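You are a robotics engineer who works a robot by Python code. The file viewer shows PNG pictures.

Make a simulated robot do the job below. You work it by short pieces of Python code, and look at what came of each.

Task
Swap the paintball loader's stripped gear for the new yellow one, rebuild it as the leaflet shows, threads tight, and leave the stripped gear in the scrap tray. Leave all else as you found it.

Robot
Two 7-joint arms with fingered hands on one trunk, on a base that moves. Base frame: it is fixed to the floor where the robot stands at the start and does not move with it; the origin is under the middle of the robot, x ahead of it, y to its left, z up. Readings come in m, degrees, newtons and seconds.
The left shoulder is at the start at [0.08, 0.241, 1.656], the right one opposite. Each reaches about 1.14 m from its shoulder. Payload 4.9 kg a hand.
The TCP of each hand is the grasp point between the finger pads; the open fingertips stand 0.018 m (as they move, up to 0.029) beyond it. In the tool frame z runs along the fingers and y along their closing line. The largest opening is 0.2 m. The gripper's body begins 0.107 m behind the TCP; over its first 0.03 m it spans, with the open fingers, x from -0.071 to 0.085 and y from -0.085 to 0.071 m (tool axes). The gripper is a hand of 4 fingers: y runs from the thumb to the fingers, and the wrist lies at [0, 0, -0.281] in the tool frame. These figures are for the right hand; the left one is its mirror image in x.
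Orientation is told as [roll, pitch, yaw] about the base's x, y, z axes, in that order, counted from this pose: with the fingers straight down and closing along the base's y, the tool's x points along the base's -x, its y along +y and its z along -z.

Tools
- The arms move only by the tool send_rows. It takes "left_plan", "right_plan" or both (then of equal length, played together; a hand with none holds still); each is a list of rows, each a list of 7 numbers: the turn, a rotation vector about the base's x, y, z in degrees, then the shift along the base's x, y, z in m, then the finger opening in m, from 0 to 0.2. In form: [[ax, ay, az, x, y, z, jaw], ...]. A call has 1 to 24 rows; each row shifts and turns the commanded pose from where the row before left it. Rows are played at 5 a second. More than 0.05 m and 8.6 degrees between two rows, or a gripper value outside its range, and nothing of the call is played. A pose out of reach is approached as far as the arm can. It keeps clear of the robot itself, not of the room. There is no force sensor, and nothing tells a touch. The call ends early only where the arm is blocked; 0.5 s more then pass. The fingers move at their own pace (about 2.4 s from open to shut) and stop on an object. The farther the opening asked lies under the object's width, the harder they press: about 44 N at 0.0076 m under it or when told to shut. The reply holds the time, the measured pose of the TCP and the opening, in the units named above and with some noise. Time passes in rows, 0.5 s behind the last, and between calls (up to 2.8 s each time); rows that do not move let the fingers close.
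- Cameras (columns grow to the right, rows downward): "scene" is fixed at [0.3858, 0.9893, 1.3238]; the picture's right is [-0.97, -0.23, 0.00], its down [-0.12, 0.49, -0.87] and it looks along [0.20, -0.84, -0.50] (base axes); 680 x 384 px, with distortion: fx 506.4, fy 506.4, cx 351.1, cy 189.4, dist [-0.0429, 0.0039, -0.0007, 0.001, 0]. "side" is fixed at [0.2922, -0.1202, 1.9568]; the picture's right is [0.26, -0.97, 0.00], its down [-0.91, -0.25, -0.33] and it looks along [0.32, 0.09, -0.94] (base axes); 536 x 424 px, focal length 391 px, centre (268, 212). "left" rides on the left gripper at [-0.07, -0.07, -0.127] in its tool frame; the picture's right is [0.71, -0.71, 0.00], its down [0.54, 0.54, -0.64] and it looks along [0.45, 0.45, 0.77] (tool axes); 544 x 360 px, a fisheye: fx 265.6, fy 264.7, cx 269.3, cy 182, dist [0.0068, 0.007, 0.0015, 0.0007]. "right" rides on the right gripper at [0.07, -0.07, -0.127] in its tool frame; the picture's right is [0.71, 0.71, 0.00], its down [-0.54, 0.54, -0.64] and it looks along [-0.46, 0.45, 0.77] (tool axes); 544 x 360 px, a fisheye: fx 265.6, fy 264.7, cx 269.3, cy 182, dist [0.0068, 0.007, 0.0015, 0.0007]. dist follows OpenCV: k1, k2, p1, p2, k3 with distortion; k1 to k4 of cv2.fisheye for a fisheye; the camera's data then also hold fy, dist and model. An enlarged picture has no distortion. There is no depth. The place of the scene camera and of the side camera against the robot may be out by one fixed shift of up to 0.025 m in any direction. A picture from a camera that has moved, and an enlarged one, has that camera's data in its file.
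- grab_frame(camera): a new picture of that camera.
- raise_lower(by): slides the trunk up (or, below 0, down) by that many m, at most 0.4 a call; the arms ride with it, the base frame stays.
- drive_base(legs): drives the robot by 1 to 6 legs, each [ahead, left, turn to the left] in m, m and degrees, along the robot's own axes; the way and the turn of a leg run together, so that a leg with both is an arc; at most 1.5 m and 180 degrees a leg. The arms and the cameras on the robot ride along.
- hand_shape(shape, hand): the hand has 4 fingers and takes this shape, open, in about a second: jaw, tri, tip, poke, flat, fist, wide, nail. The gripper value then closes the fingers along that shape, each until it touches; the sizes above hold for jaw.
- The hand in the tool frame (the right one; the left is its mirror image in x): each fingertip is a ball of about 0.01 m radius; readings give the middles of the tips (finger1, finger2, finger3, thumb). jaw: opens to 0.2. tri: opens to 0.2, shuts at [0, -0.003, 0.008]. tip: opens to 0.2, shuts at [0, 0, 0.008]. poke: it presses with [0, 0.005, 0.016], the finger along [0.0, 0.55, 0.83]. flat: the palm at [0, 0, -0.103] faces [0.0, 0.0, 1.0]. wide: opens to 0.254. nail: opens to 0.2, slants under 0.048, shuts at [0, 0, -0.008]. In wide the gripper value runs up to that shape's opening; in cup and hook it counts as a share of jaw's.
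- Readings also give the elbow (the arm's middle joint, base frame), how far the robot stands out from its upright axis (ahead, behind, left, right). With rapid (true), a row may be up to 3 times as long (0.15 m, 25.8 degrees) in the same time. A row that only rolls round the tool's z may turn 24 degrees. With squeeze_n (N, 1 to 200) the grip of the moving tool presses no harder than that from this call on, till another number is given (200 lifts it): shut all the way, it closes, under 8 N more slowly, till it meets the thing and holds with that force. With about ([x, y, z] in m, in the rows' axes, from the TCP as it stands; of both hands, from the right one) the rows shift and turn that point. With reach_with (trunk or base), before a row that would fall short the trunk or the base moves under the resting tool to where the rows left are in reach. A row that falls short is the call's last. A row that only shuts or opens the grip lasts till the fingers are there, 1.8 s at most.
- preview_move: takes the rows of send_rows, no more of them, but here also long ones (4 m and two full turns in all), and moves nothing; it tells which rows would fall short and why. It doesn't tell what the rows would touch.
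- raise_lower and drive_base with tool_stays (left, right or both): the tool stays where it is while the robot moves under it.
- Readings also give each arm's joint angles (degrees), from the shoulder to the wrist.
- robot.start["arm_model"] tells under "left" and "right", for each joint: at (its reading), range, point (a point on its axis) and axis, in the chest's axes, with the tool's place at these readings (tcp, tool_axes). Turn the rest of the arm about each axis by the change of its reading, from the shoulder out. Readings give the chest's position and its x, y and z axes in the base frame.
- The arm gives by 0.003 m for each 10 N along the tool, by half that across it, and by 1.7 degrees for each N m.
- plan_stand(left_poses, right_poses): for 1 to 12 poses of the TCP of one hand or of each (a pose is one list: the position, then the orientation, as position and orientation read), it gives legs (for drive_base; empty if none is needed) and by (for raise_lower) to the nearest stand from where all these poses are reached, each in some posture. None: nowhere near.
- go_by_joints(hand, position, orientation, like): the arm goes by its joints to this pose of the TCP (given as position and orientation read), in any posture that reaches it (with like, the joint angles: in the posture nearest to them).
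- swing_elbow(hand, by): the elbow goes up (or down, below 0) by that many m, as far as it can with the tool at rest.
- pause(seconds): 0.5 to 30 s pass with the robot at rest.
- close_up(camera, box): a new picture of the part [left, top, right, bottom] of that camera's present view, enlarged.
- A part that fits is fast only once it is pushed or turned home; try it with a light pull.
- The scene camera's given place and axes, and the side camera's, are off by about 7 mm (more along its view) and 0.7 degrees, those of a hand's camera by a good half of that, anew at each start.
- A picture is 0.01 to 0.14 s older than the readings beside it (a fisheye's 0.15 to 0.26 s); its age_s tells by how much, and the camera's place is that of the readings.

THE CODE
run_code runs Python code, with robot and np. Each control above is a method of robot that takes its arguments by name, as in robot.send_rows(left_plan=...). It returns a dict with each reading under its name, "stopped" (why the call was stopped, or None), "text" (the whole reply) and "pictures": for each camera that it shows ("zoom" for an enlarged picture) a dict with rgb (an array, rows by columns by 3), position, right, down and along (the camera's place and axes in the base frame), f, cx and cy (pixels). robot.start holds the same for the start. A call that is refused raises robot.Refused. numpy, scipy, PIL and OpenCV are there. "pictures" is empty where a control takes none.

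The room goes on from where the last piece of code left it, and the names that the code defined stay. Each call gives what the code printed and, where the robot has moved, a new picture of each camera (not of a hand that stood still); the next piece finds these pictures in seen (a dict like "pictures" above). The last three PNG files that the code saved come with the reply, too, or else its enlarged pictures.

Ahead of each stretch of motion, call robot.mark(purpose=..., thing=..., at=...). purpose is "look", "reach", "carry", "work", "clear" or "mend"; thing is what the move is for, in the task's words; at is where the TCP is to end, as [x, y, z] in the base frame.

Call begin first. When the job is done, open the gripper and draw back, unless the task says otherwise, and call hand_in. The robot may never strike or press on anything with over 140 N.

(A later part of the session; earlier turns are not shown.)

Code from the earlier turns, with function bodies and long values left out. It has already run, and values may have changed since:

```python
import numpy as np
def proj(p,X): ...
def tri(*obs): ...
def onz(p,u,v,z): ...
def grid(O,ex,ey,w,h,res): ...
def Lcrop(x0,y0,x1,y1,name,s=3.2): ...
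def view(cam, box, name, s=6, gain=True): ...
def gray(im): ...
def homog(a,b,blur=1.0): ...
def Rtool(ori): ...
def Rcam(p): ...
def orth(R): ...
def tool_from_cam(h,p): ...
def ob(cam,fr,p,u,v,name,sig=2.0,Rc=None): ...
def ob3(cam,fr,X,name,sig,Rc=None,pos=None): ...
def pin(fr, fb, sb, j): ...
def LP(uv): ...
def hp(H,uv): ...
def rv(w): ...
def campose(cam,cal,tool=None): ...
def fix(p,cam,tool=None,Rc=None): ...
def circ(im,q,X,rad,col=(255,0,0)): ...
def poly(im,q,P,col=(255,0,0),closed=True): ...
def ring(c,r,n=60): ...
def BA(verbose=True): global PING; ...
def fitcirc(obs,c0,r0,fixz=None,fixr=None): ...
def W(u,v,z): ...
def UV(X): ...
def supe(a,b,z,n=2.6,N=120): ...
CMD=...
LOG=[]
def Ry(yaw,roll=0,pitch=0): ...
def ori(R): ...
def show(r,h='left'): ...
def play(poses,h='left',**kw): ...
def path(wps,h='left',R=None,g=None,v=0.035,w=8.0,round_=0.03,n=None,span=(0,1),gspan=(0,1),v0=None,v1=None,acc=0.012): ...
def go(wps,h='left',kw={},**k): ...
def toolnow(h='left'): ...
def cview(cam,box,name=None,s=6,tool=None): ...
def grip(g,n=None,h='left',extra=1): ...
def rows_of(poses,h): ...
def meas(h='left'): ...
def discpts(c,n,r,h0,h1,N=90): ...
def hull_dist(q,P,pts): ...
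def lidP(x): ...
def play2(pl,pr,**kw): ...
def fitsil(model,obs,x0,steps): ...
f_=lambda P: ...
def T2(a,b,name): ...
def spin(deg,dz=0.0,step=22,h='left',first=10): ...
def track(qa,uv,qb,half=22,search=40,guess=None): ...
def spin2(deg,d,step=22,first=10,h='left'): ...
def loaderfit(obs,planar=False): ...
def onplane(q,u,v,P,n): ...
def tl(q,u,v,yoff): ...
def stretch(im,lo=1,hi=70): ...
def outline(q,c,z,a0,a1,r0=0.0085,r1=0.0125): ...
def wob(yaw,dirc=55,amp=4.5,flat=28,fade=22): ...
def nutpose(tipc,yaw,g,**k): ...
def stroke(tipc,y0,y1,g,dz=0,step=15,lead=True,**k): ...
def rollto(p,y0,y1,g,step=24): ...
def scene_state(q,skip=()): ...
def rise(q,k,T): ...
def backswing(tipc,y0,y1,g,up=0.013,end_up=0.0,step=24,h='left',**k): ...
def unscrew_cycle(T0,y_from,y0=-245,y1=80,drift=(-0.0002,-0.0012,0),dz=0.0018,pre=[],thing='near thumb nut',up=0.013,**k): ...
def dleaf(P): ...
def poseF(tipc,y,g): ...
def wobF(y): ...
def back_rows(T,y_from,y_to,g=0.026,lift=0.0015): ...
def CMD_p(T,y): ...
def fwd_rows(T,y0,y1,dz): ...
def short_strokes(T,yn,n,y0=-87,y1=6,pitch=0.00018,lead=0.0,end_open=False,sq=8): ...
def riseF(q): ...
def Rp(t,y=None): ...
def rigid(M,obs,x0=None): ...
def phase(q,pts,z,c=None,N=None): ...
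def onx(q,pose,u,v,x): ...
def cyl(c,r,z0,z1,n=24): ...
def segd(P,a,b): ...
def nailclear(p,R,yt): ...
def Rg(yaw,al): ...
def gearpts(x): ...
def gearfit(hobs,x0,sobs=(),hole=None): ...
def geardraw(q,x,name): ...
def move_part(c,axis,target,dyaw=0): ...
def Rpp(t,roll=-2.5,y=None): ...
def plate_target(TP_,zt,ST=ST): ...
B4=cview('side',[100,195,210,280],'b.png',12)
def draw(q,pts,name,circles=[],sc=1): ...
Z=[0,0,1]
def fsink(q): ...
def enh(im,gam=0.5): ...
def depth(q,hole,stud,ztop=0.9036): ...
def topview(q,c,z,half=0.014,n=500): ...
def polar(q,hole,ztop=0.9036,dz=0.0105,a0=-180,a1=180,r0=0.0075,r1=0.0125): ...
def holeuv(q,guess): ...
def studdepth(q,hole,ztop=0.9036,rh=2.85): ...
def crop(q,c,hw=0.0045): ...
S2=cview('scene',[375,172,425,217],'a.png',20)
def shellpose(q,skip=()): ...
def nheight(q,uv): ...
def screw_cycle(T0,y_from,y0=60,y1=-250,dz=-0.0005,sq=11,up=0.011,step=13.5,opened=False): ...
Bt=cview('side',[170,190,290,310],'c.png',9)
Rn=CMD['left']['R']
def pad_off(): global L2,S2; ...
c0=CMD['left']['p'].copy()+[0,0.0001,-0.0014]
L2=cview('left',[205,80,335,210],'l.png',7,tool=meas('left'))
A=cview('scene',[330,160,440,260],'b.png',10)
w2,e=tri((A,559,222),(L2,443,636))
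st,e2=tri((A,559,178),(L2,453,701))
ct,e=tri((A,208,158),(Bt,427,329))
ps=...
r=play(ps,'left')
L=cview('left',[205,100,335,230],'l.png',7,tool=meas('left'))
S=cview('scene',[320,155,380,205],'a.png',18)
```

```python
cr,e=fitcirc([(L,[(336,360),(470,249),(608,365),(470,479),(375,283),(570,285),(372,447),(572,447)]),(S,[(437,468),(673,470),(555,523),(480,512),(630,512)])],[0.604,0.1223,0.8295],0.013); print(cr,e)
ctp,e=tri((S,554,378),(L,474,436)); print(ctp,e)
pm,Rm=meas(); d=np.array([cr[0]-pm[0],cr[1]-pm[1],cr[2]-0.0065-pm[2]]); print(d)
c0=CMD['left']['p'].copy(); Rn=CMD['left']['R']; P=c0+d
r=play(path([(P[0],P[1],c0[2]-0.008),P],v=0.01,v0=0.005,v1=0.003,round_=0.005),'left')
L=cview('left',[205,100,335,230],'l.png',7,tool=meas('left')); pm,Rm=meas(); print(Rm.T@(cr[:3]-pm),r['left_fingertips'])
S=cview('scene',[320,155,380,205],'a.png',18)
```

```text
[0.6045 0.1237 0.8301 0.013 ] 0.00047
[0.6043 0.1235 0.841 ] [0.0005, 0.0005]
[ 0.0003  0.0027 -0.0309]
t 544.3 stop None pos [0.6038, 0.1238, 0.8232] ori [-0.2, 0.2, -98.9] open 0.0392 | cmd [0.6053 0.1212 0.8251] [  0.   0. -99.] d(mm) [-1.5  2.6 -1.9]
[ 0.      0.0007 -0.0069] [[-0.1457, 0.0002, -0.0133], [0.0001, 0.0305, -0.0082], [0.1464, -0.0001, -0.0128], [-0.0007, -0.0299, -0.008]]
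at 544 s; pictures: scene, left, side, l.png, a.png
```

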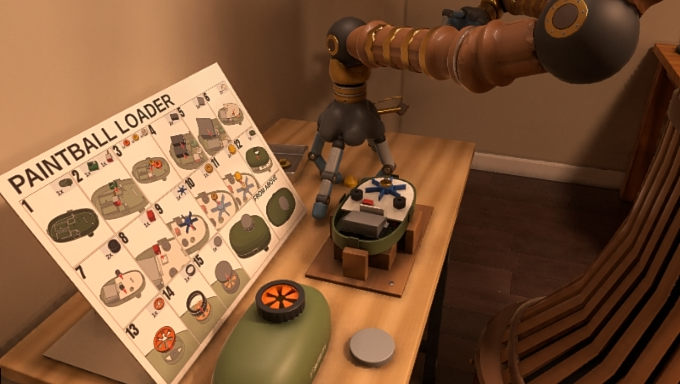

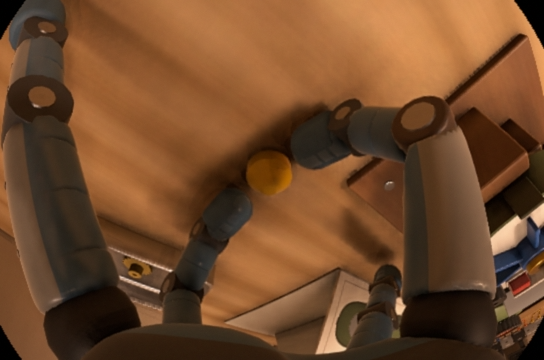

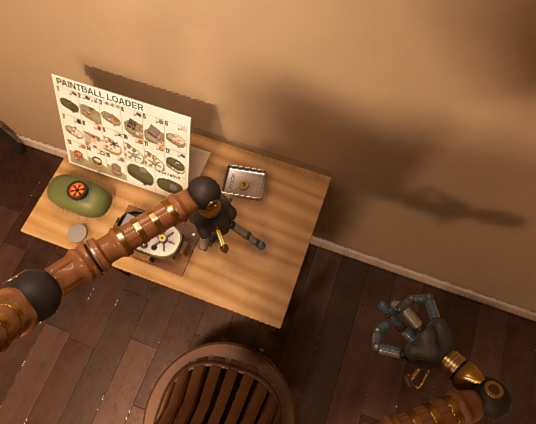

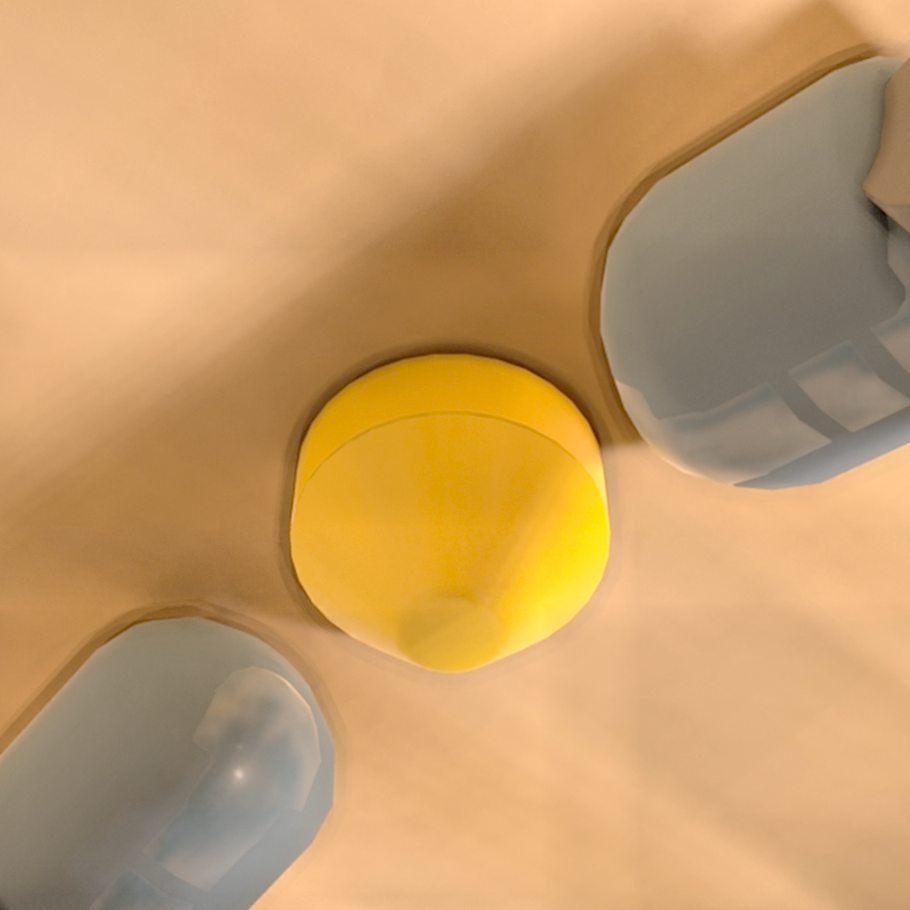

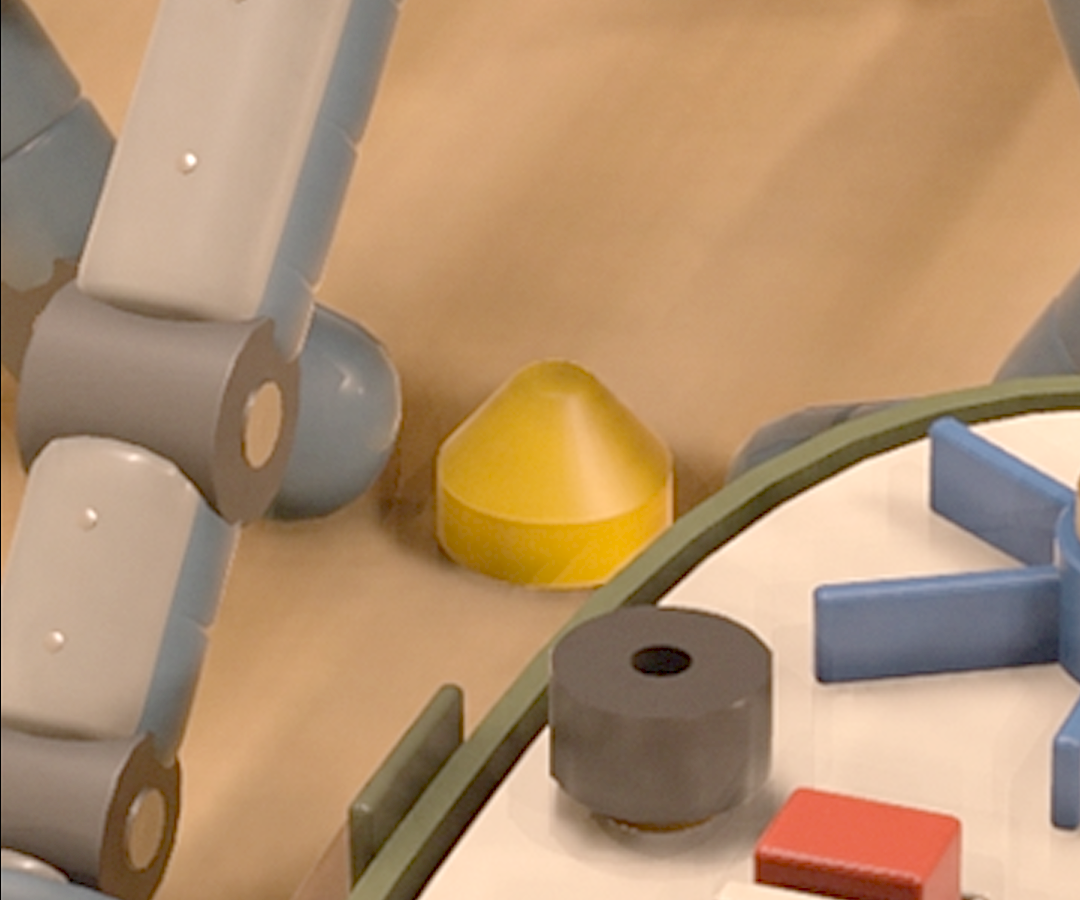

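```python
c0=CMD['left']['p'].copy()+[0.0003,0,-0.0012]
r=play([(c0,Rn,0.04),(c0,Rn,0.0)],'left',squeeze_n=6); print(r['left_fingertips'])
L0=cview('left',[205,100,335,230],'l0.png',7,tool=meas('left'))
robot.mark(purpose='carry',thing='yellow cone',at=[0.5133,0.2483,0.91])
r=play([(c0+[0,0,z],Rn,0.0) for z in (0.004,0.011,0.019)],'left'); print(r['left_fingertips'])
L=cview('left',[205,100,335,230],'l.png',7,tool=meas('left'))
S=cview('scene',[320,145,380,195],'a.png',18)
```

```text
t 545.9 stop None pos [0.6053, 0.123, 0.8228] ori [-0.1, 0.1, -98.9] open 0.0221 | cmd [0.6056 0.1212 0.8239] [  0.   0. -99.] d(mm) [-0.3  1.8 -1.1]
[[-0.1371, -0.0006, -0.0055], [0.0001, 0.0211, -0.0079], [0.1363, 0.0, -0.0061], [0.0006, -0.0196, -0.008]]
t 547.0 stop None pos [0.6047, 0.1235, 0.84] ori [-0.1, 0.1, -98.9] open 0.0221 | cmd [0.6056 0.1212 0.8429] [  0.   0. -99.] d(mm) [-0.9  2.3 -2.9]
[[-0.1161, 0.0004, 0.0055], [0.0001, 0.0211, -0.0079], [0.1174, -0.0002, 0.005], [0.0006, -0.0196, -0.008]]
at 547 s; pictures: scene, left, side, l0.png, l.png, a.png
```

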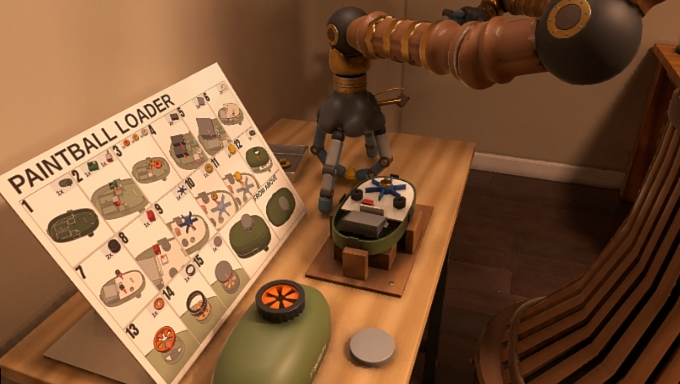

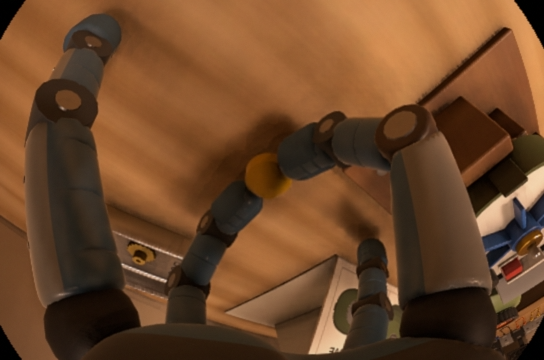

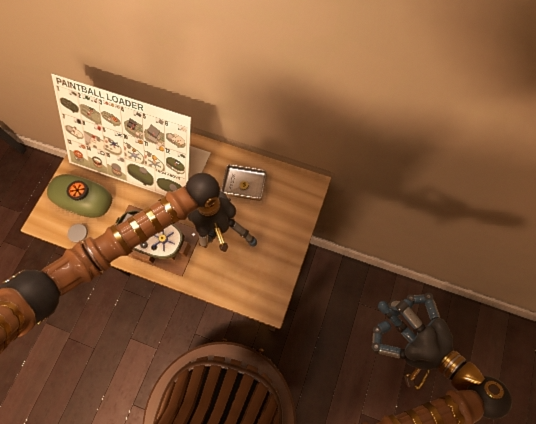

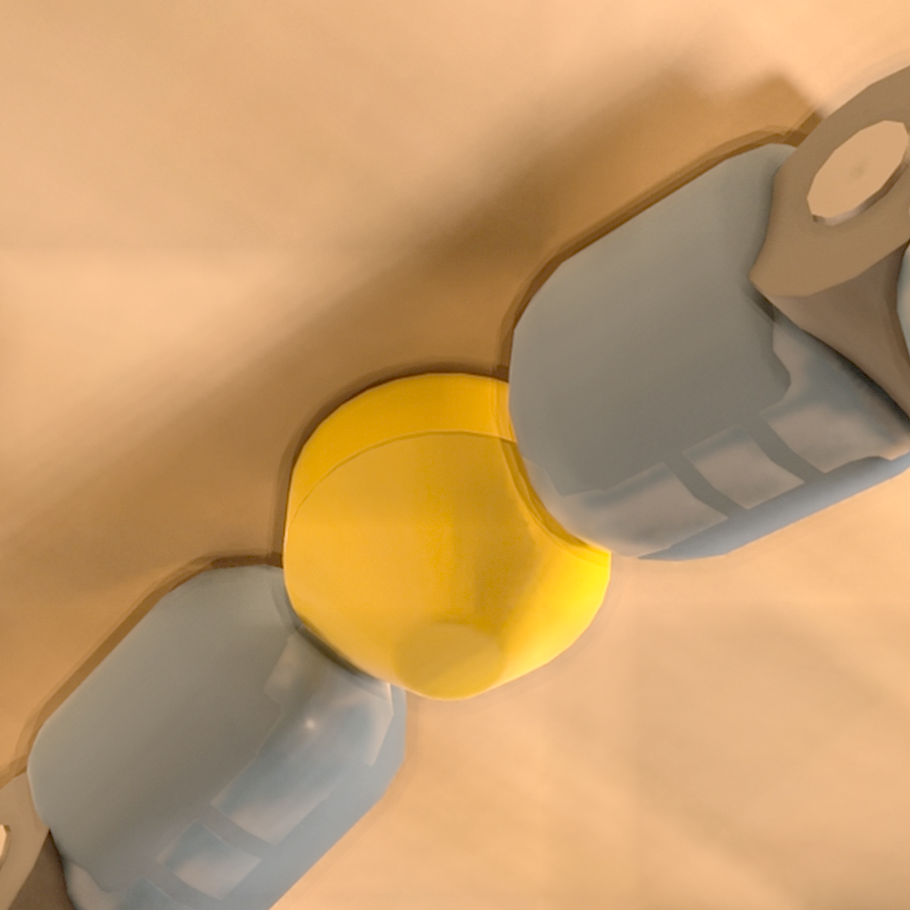

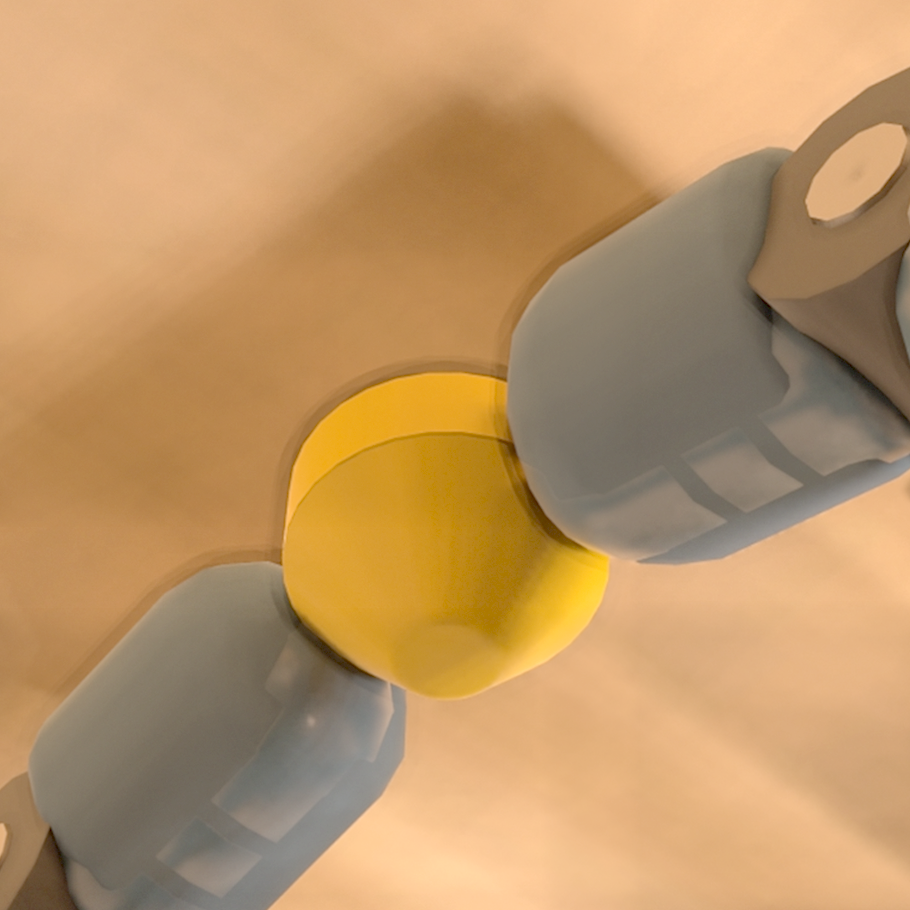

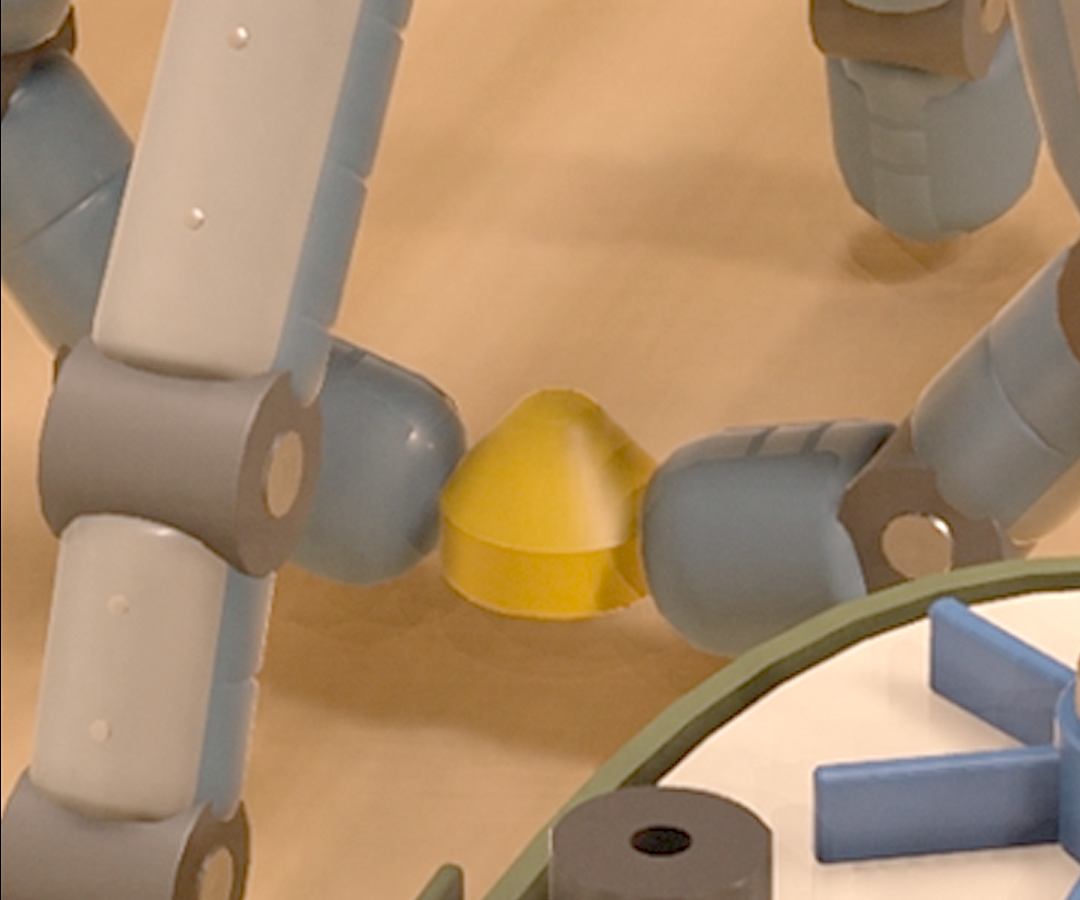

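```python
pm,Rm=meas(); ctp,e=tri((S,557,408),(L,447,662)); print('cone top in tool',Rm.T@(ctp-pm),e); CT=Rm.T@(ctp-pm)
ps=path([(0.6056,0.1212,0.93),(0.56,0.185,0.957),(0.5143,0.2453,0.952),(0.5143,0.2453,0.9225)],R=Ry(-35),span=(0.35,0.8),v=0.03,v1=0.003,acc=0.008,round_=0.025)
print(len(ps)); r=play(ps,'left'); print(r['left_fingertips'])
L=cview('left',[205,100,335,230],'l.png',7,tool=meas('left'))
S=cview('scene',[355,150,415,200],'a.png',18)
```

```text
cone top in tool [-0.0012 -0.0006 -0.019 ] [0.0004, 0.0004]
18
t 550.9 stop None pos [0.5141, 0.247, 0.9202] ori [-0.2, 0.3, -35.0] open 0.0221 | cmd [0.5143 0.2453 0.9225] [  0.   0. -35.] d(mm) [-0.2  1.7 -2.3]
[[-0.1161, 0.0004, 0.0055], [0.0001, 0.0211, -0.0079], [0.1169, 0.0004, 0.0065], [0.0006, -0.0196, -0.008]]
at 551 s; pictures: scene, left, side, l.png, a.png
```

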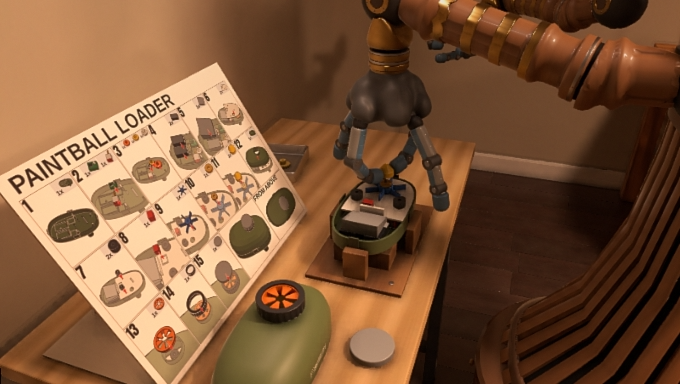

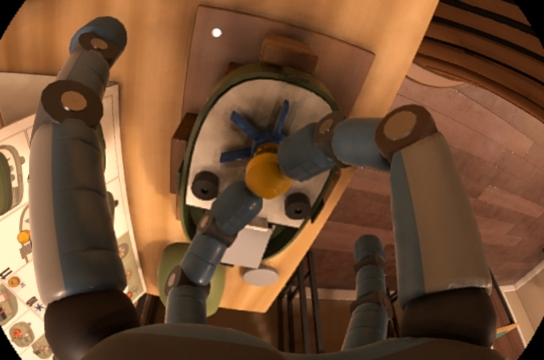

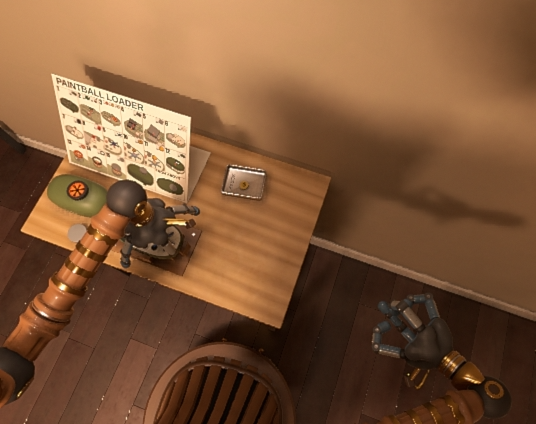

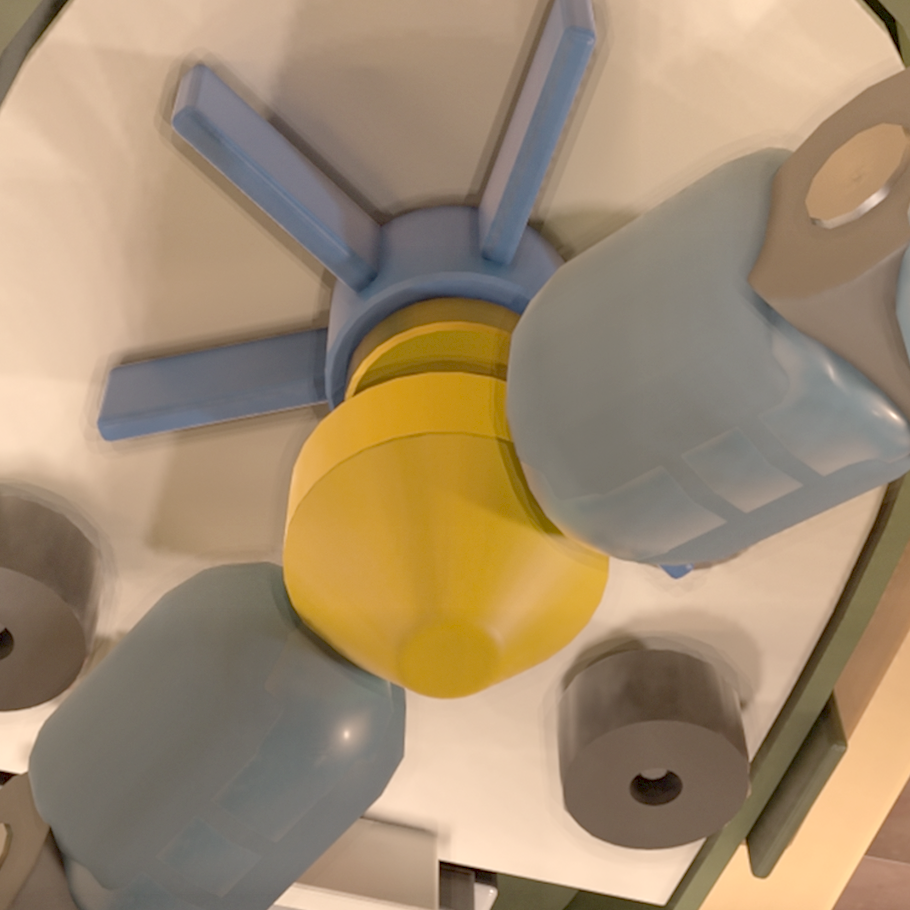

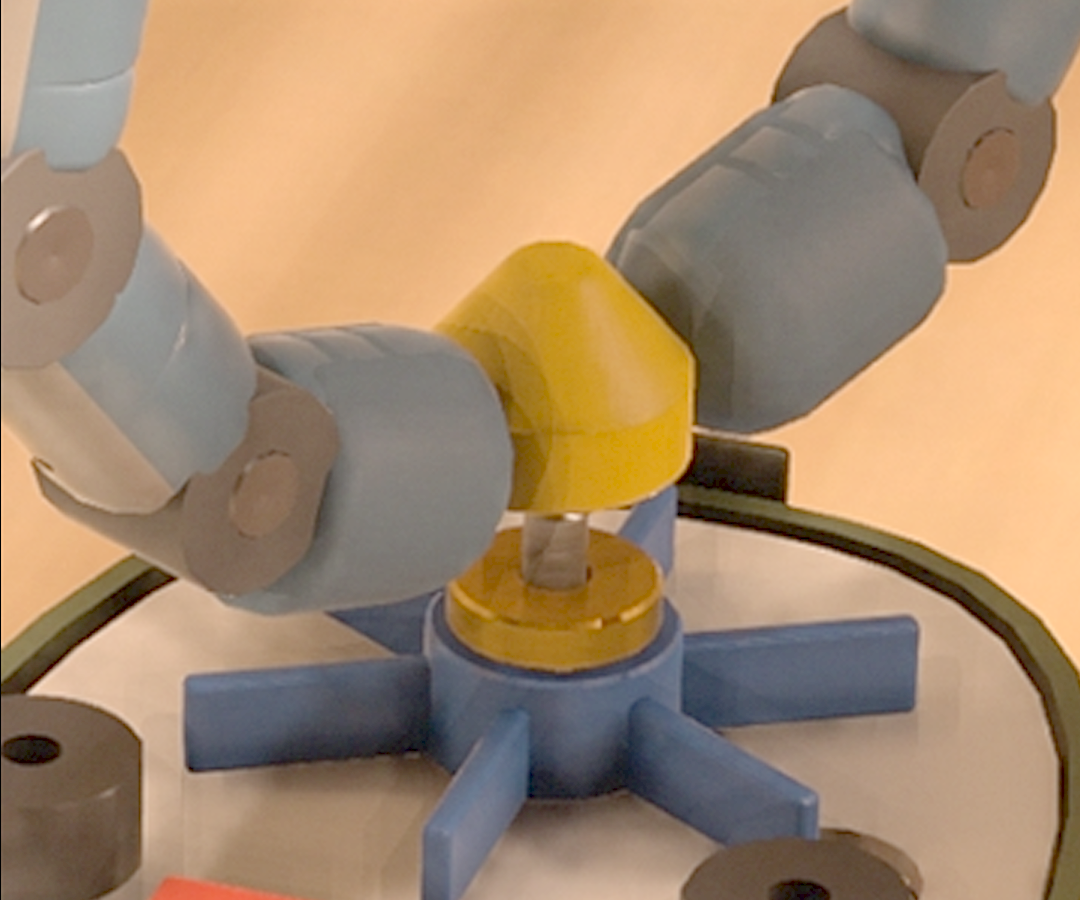

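```python
rim,e=fitcirc([(L,[(284,560),(300,497),(350,457),(440,433),(500,437),(608,565),(590,615),(305,630)]),(S,[(694,368),(680,400),(620,427),(560,434),(520,432)])],[0.5135,0.248,0.928],0.013); print('rim',rim,e)
ft,e=fitcirc([(L,[(295,467),(330,413),(385,382),(445,372),(500,377)]),(S,[(692,455),(670,485),(620,504),(555,512),(515,510)])],[0.5135,0.248,0.92],0.013,fixr=rim[3]); print('foot',ft,e)
tp,e=tri((S,556,261),(L,447,661)); print('top',tp,e)
ws,e=fitcirc([(L,[(352,385),(375,347),(420,325),(460,322),(500,330)]),(S,[(447,576),(663,576),(555,630),(490,618),(620,618)])],[0.5134,0.2483,0.9068],0.0097,fixr=0.0097); print('washer',ws,e)
hb,e=fitcirc([(L,[(327,385),(340,328),(390,285),(450,271),(510,285)]),(S,[(424,623),(681,626),(553,686),(480,674),(630,675)])],[0.5134,0.2483,0.902],0.0118,fixr=0.0118); print('hub',hb,e)
cs=[(rim[:3],rim[3],Z),(ft[:3],ft[3],Z),(tp,0.004,Z),(ws[:3],0.0097,Z),(hb[:3],0.0118,Z),(ws[:3]+[0,0,0.008],0.003,Z)]
draw(S,[],'a.png',cs); draw(L,[],'l.png',cs)
```

```text
rim [0.5149 0.2467 0.9277 0.0131] 0.00022
foot [0.5145 0.2465 0.9197 0.0131] 0.00012
top [0.5146 0.2467 0.9387] [0.0003, 0.0003]
washer [0.5136 0.247  0.9059 0.0097] 0.00025
hub [0.5137 0.2471 0.9011 0.0118] 0.00021
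at 551 s; pictures: a.png, l.png
```

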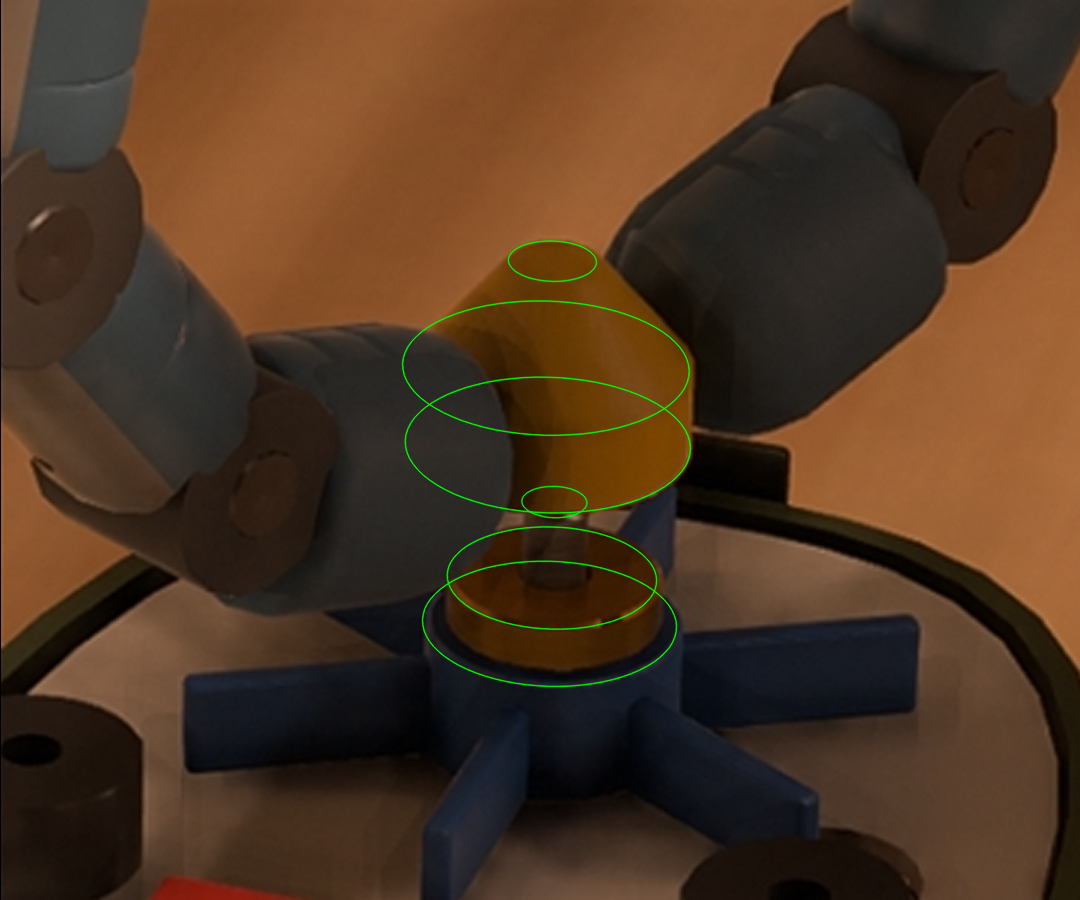

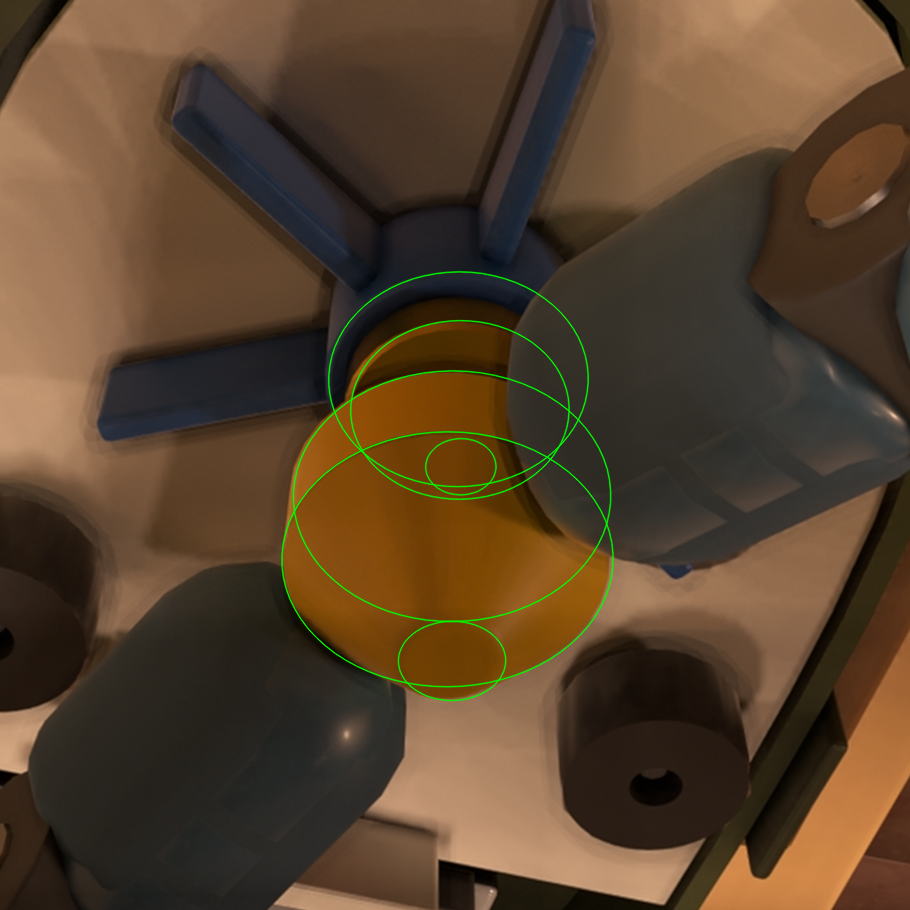

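```python
c0=CMD['left']['p'].copy(); Rn=CMD['left']['R']
r=play([(c0+np.array(d),Rn,0.0) for d in [(-0.0006,0.0002,-0.002),(-0.001,0.0004,-0.0043)]],'left')
def cone_off():
    global L2,S2
    L2=cview('left',[205,100,335,230],'l.png',7,tool=meas('left')); S2=cview('scene',[355,150,415,200],'a.png',18)
    u1,sh,sc=track(S,(556,261),S2,half=45,search=170); u2,sh1,sc1=track(L,(447,661),L2,half=55,search=25,guess=(447,661))
    u3,sh2,sc2=track(L,(365,275),L2,half=45,search=130,guess=(365,310)); u4,sh3,sc3=track(S,(432,850),S2,half=40,search=30)
    t2,e=tri((S2,*u1),(L2,*u2))
    # paddle as reference: two blade tips, seen in both pictures
    u5,_,sc5=track(L,(183,122),L2,half=40,search=130,guess=(183,150)); u6,_,sc6=track(S,(190,682),S2,half=36,search=30); u7,_,sc7=track(L,(108,430),L2,half=40,search=130,guess=(100,460))
    a0,_=tri((S,190,682),(L,108,430)); a1,e1=tri((S2,*u6),(L2,*u7))
    print('scores',sc,sc1,sc6,sc7,'cone in hand',sh1,'shell in scene',sh3)
    print('foot to washer top',((ft[:3]+t2-tp)-(np.array([0.5134,0.2471,0.9059])+a1-a0))*1000,e,e1)
cone_off()
```

```text
t 551.6 stop None pos [0.5132, 0.2478, 0.9162] ori [-0.4, 0.4, -35.0] open 0.0221 | cmd [0.5133 0.2457 0.9182] [  0.   0. -35.] d(mm) [-0.1  2.1 -2. ]
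scores 0.9 0.98 0.97 0.96 cone in hand [ 0.2568 -0.1293] shell in scene [0.361  0.5313]
foot to washer top [-0.0023  0.1739  9.6027] [0.0007, 0.0007] [0.0001, 0.0001]
at 552 s; pictures: scene, left, side, l.png, a.png
```

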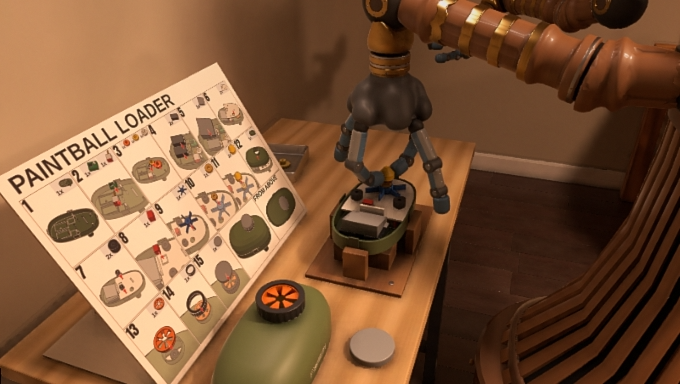

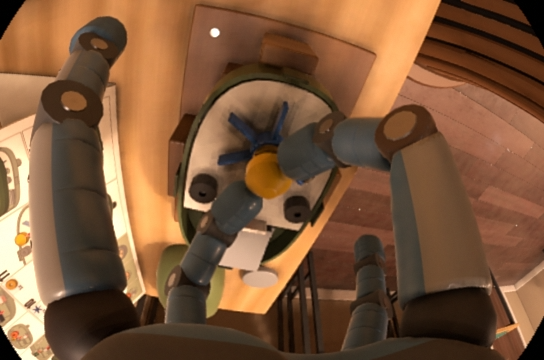

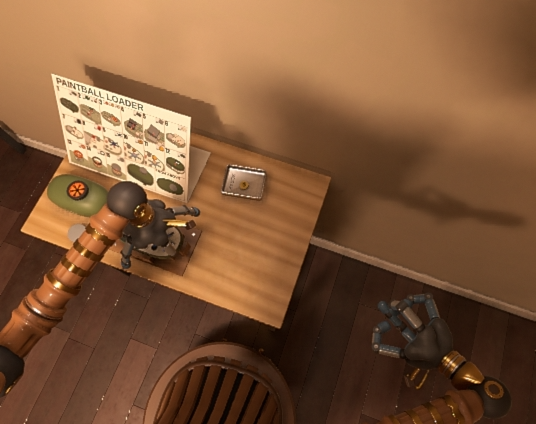

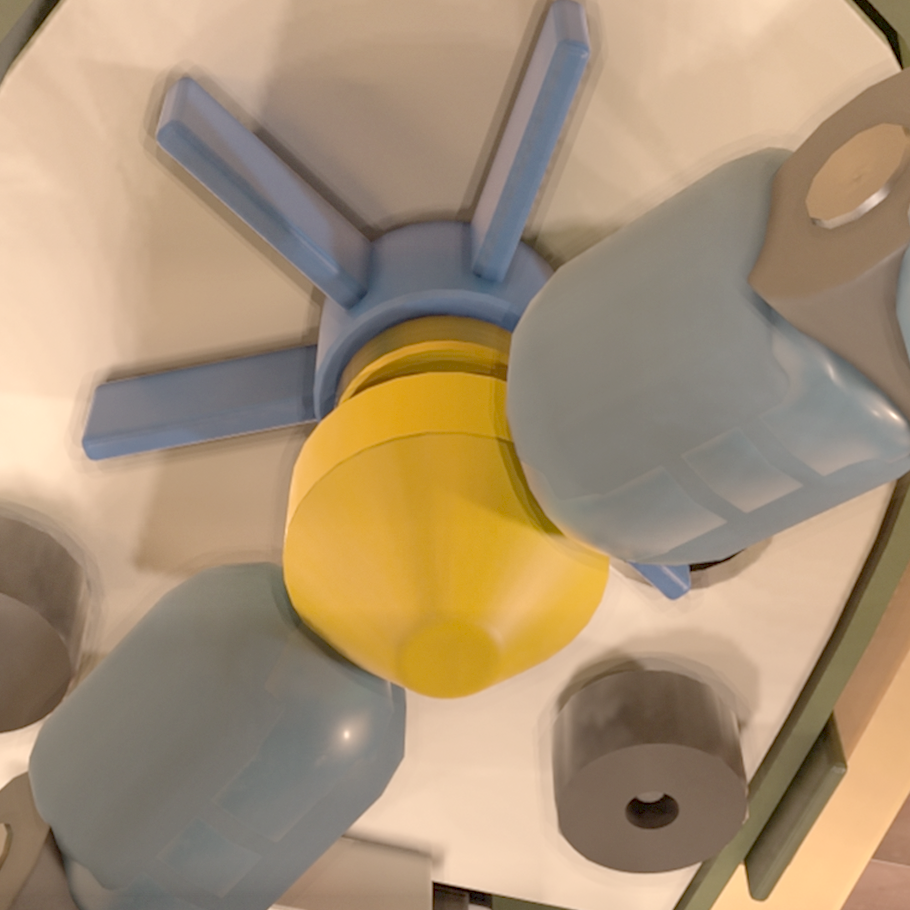

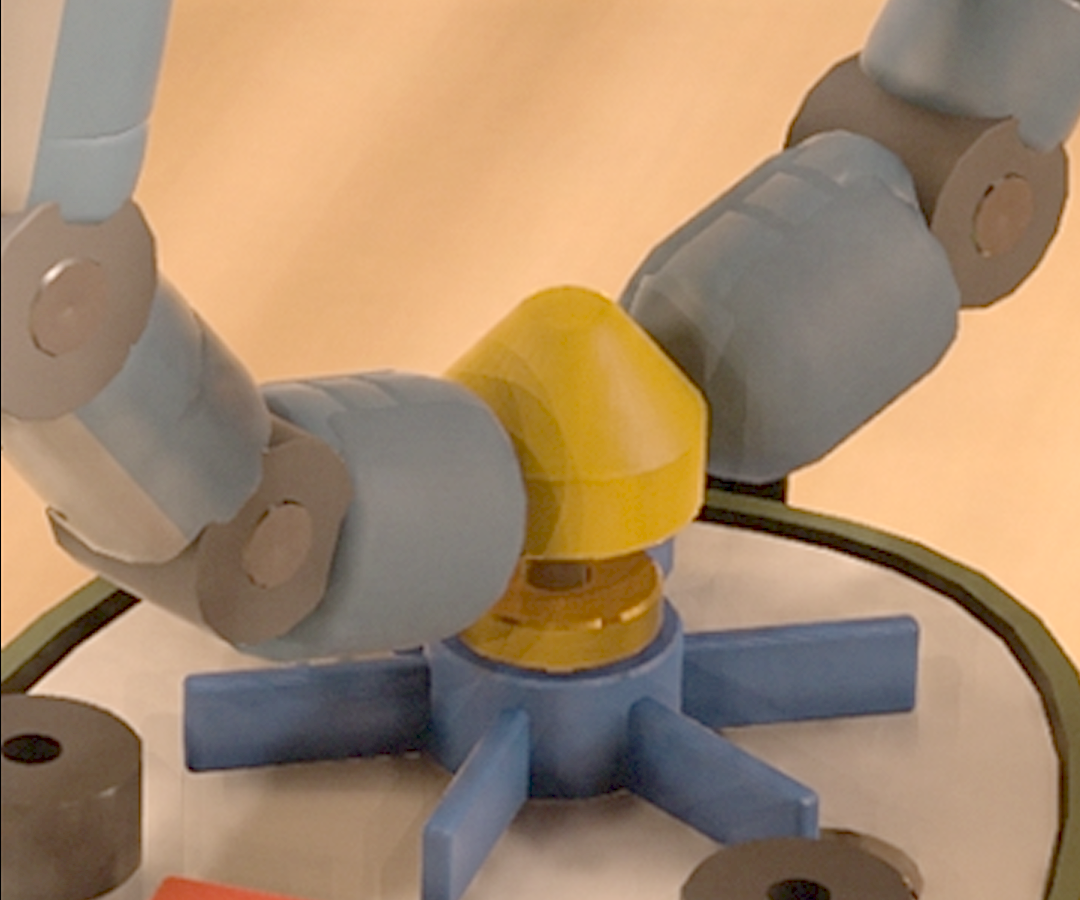

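```python
c0=CMD['left']['p'].copy()
r=play([(c0+np.array([0,0,z]),Rn,0.0) for z in (-0.0012,-0.003,-0.005,-0.007,-0.0088)],'left'); print(r['left_fingertips'])
cone_off()
```

```text
t 552.9 stop None pos [0.513, 0.2481, 0.9077] ori [-0.4, 0.4, -35.0] open 0.0221 | cmd [0.5133 0.2457 0.9094] [  0.   0. -35.] d(mm) [-0.3  2.4 -1.7]
[[-0.1161, 0.0004, 0.0055], [0.0001, 0.0211, -0.0079], [0.1169, 0.0004, 0.0065], [-0.0005, -0.0202, -0.0089]]
scores 0.88 0.93 0.5 0.93 cone in hand [0.6706 3.4896] shell in scene [-0.7325 -0.2864]
foot to washer top [-0.0483 -1.7679  3.4484] [0.0004, 0.0004] [0.0005, 0.0005]
at 553 s; pictures: scene, left, side, l.png, a.png
```

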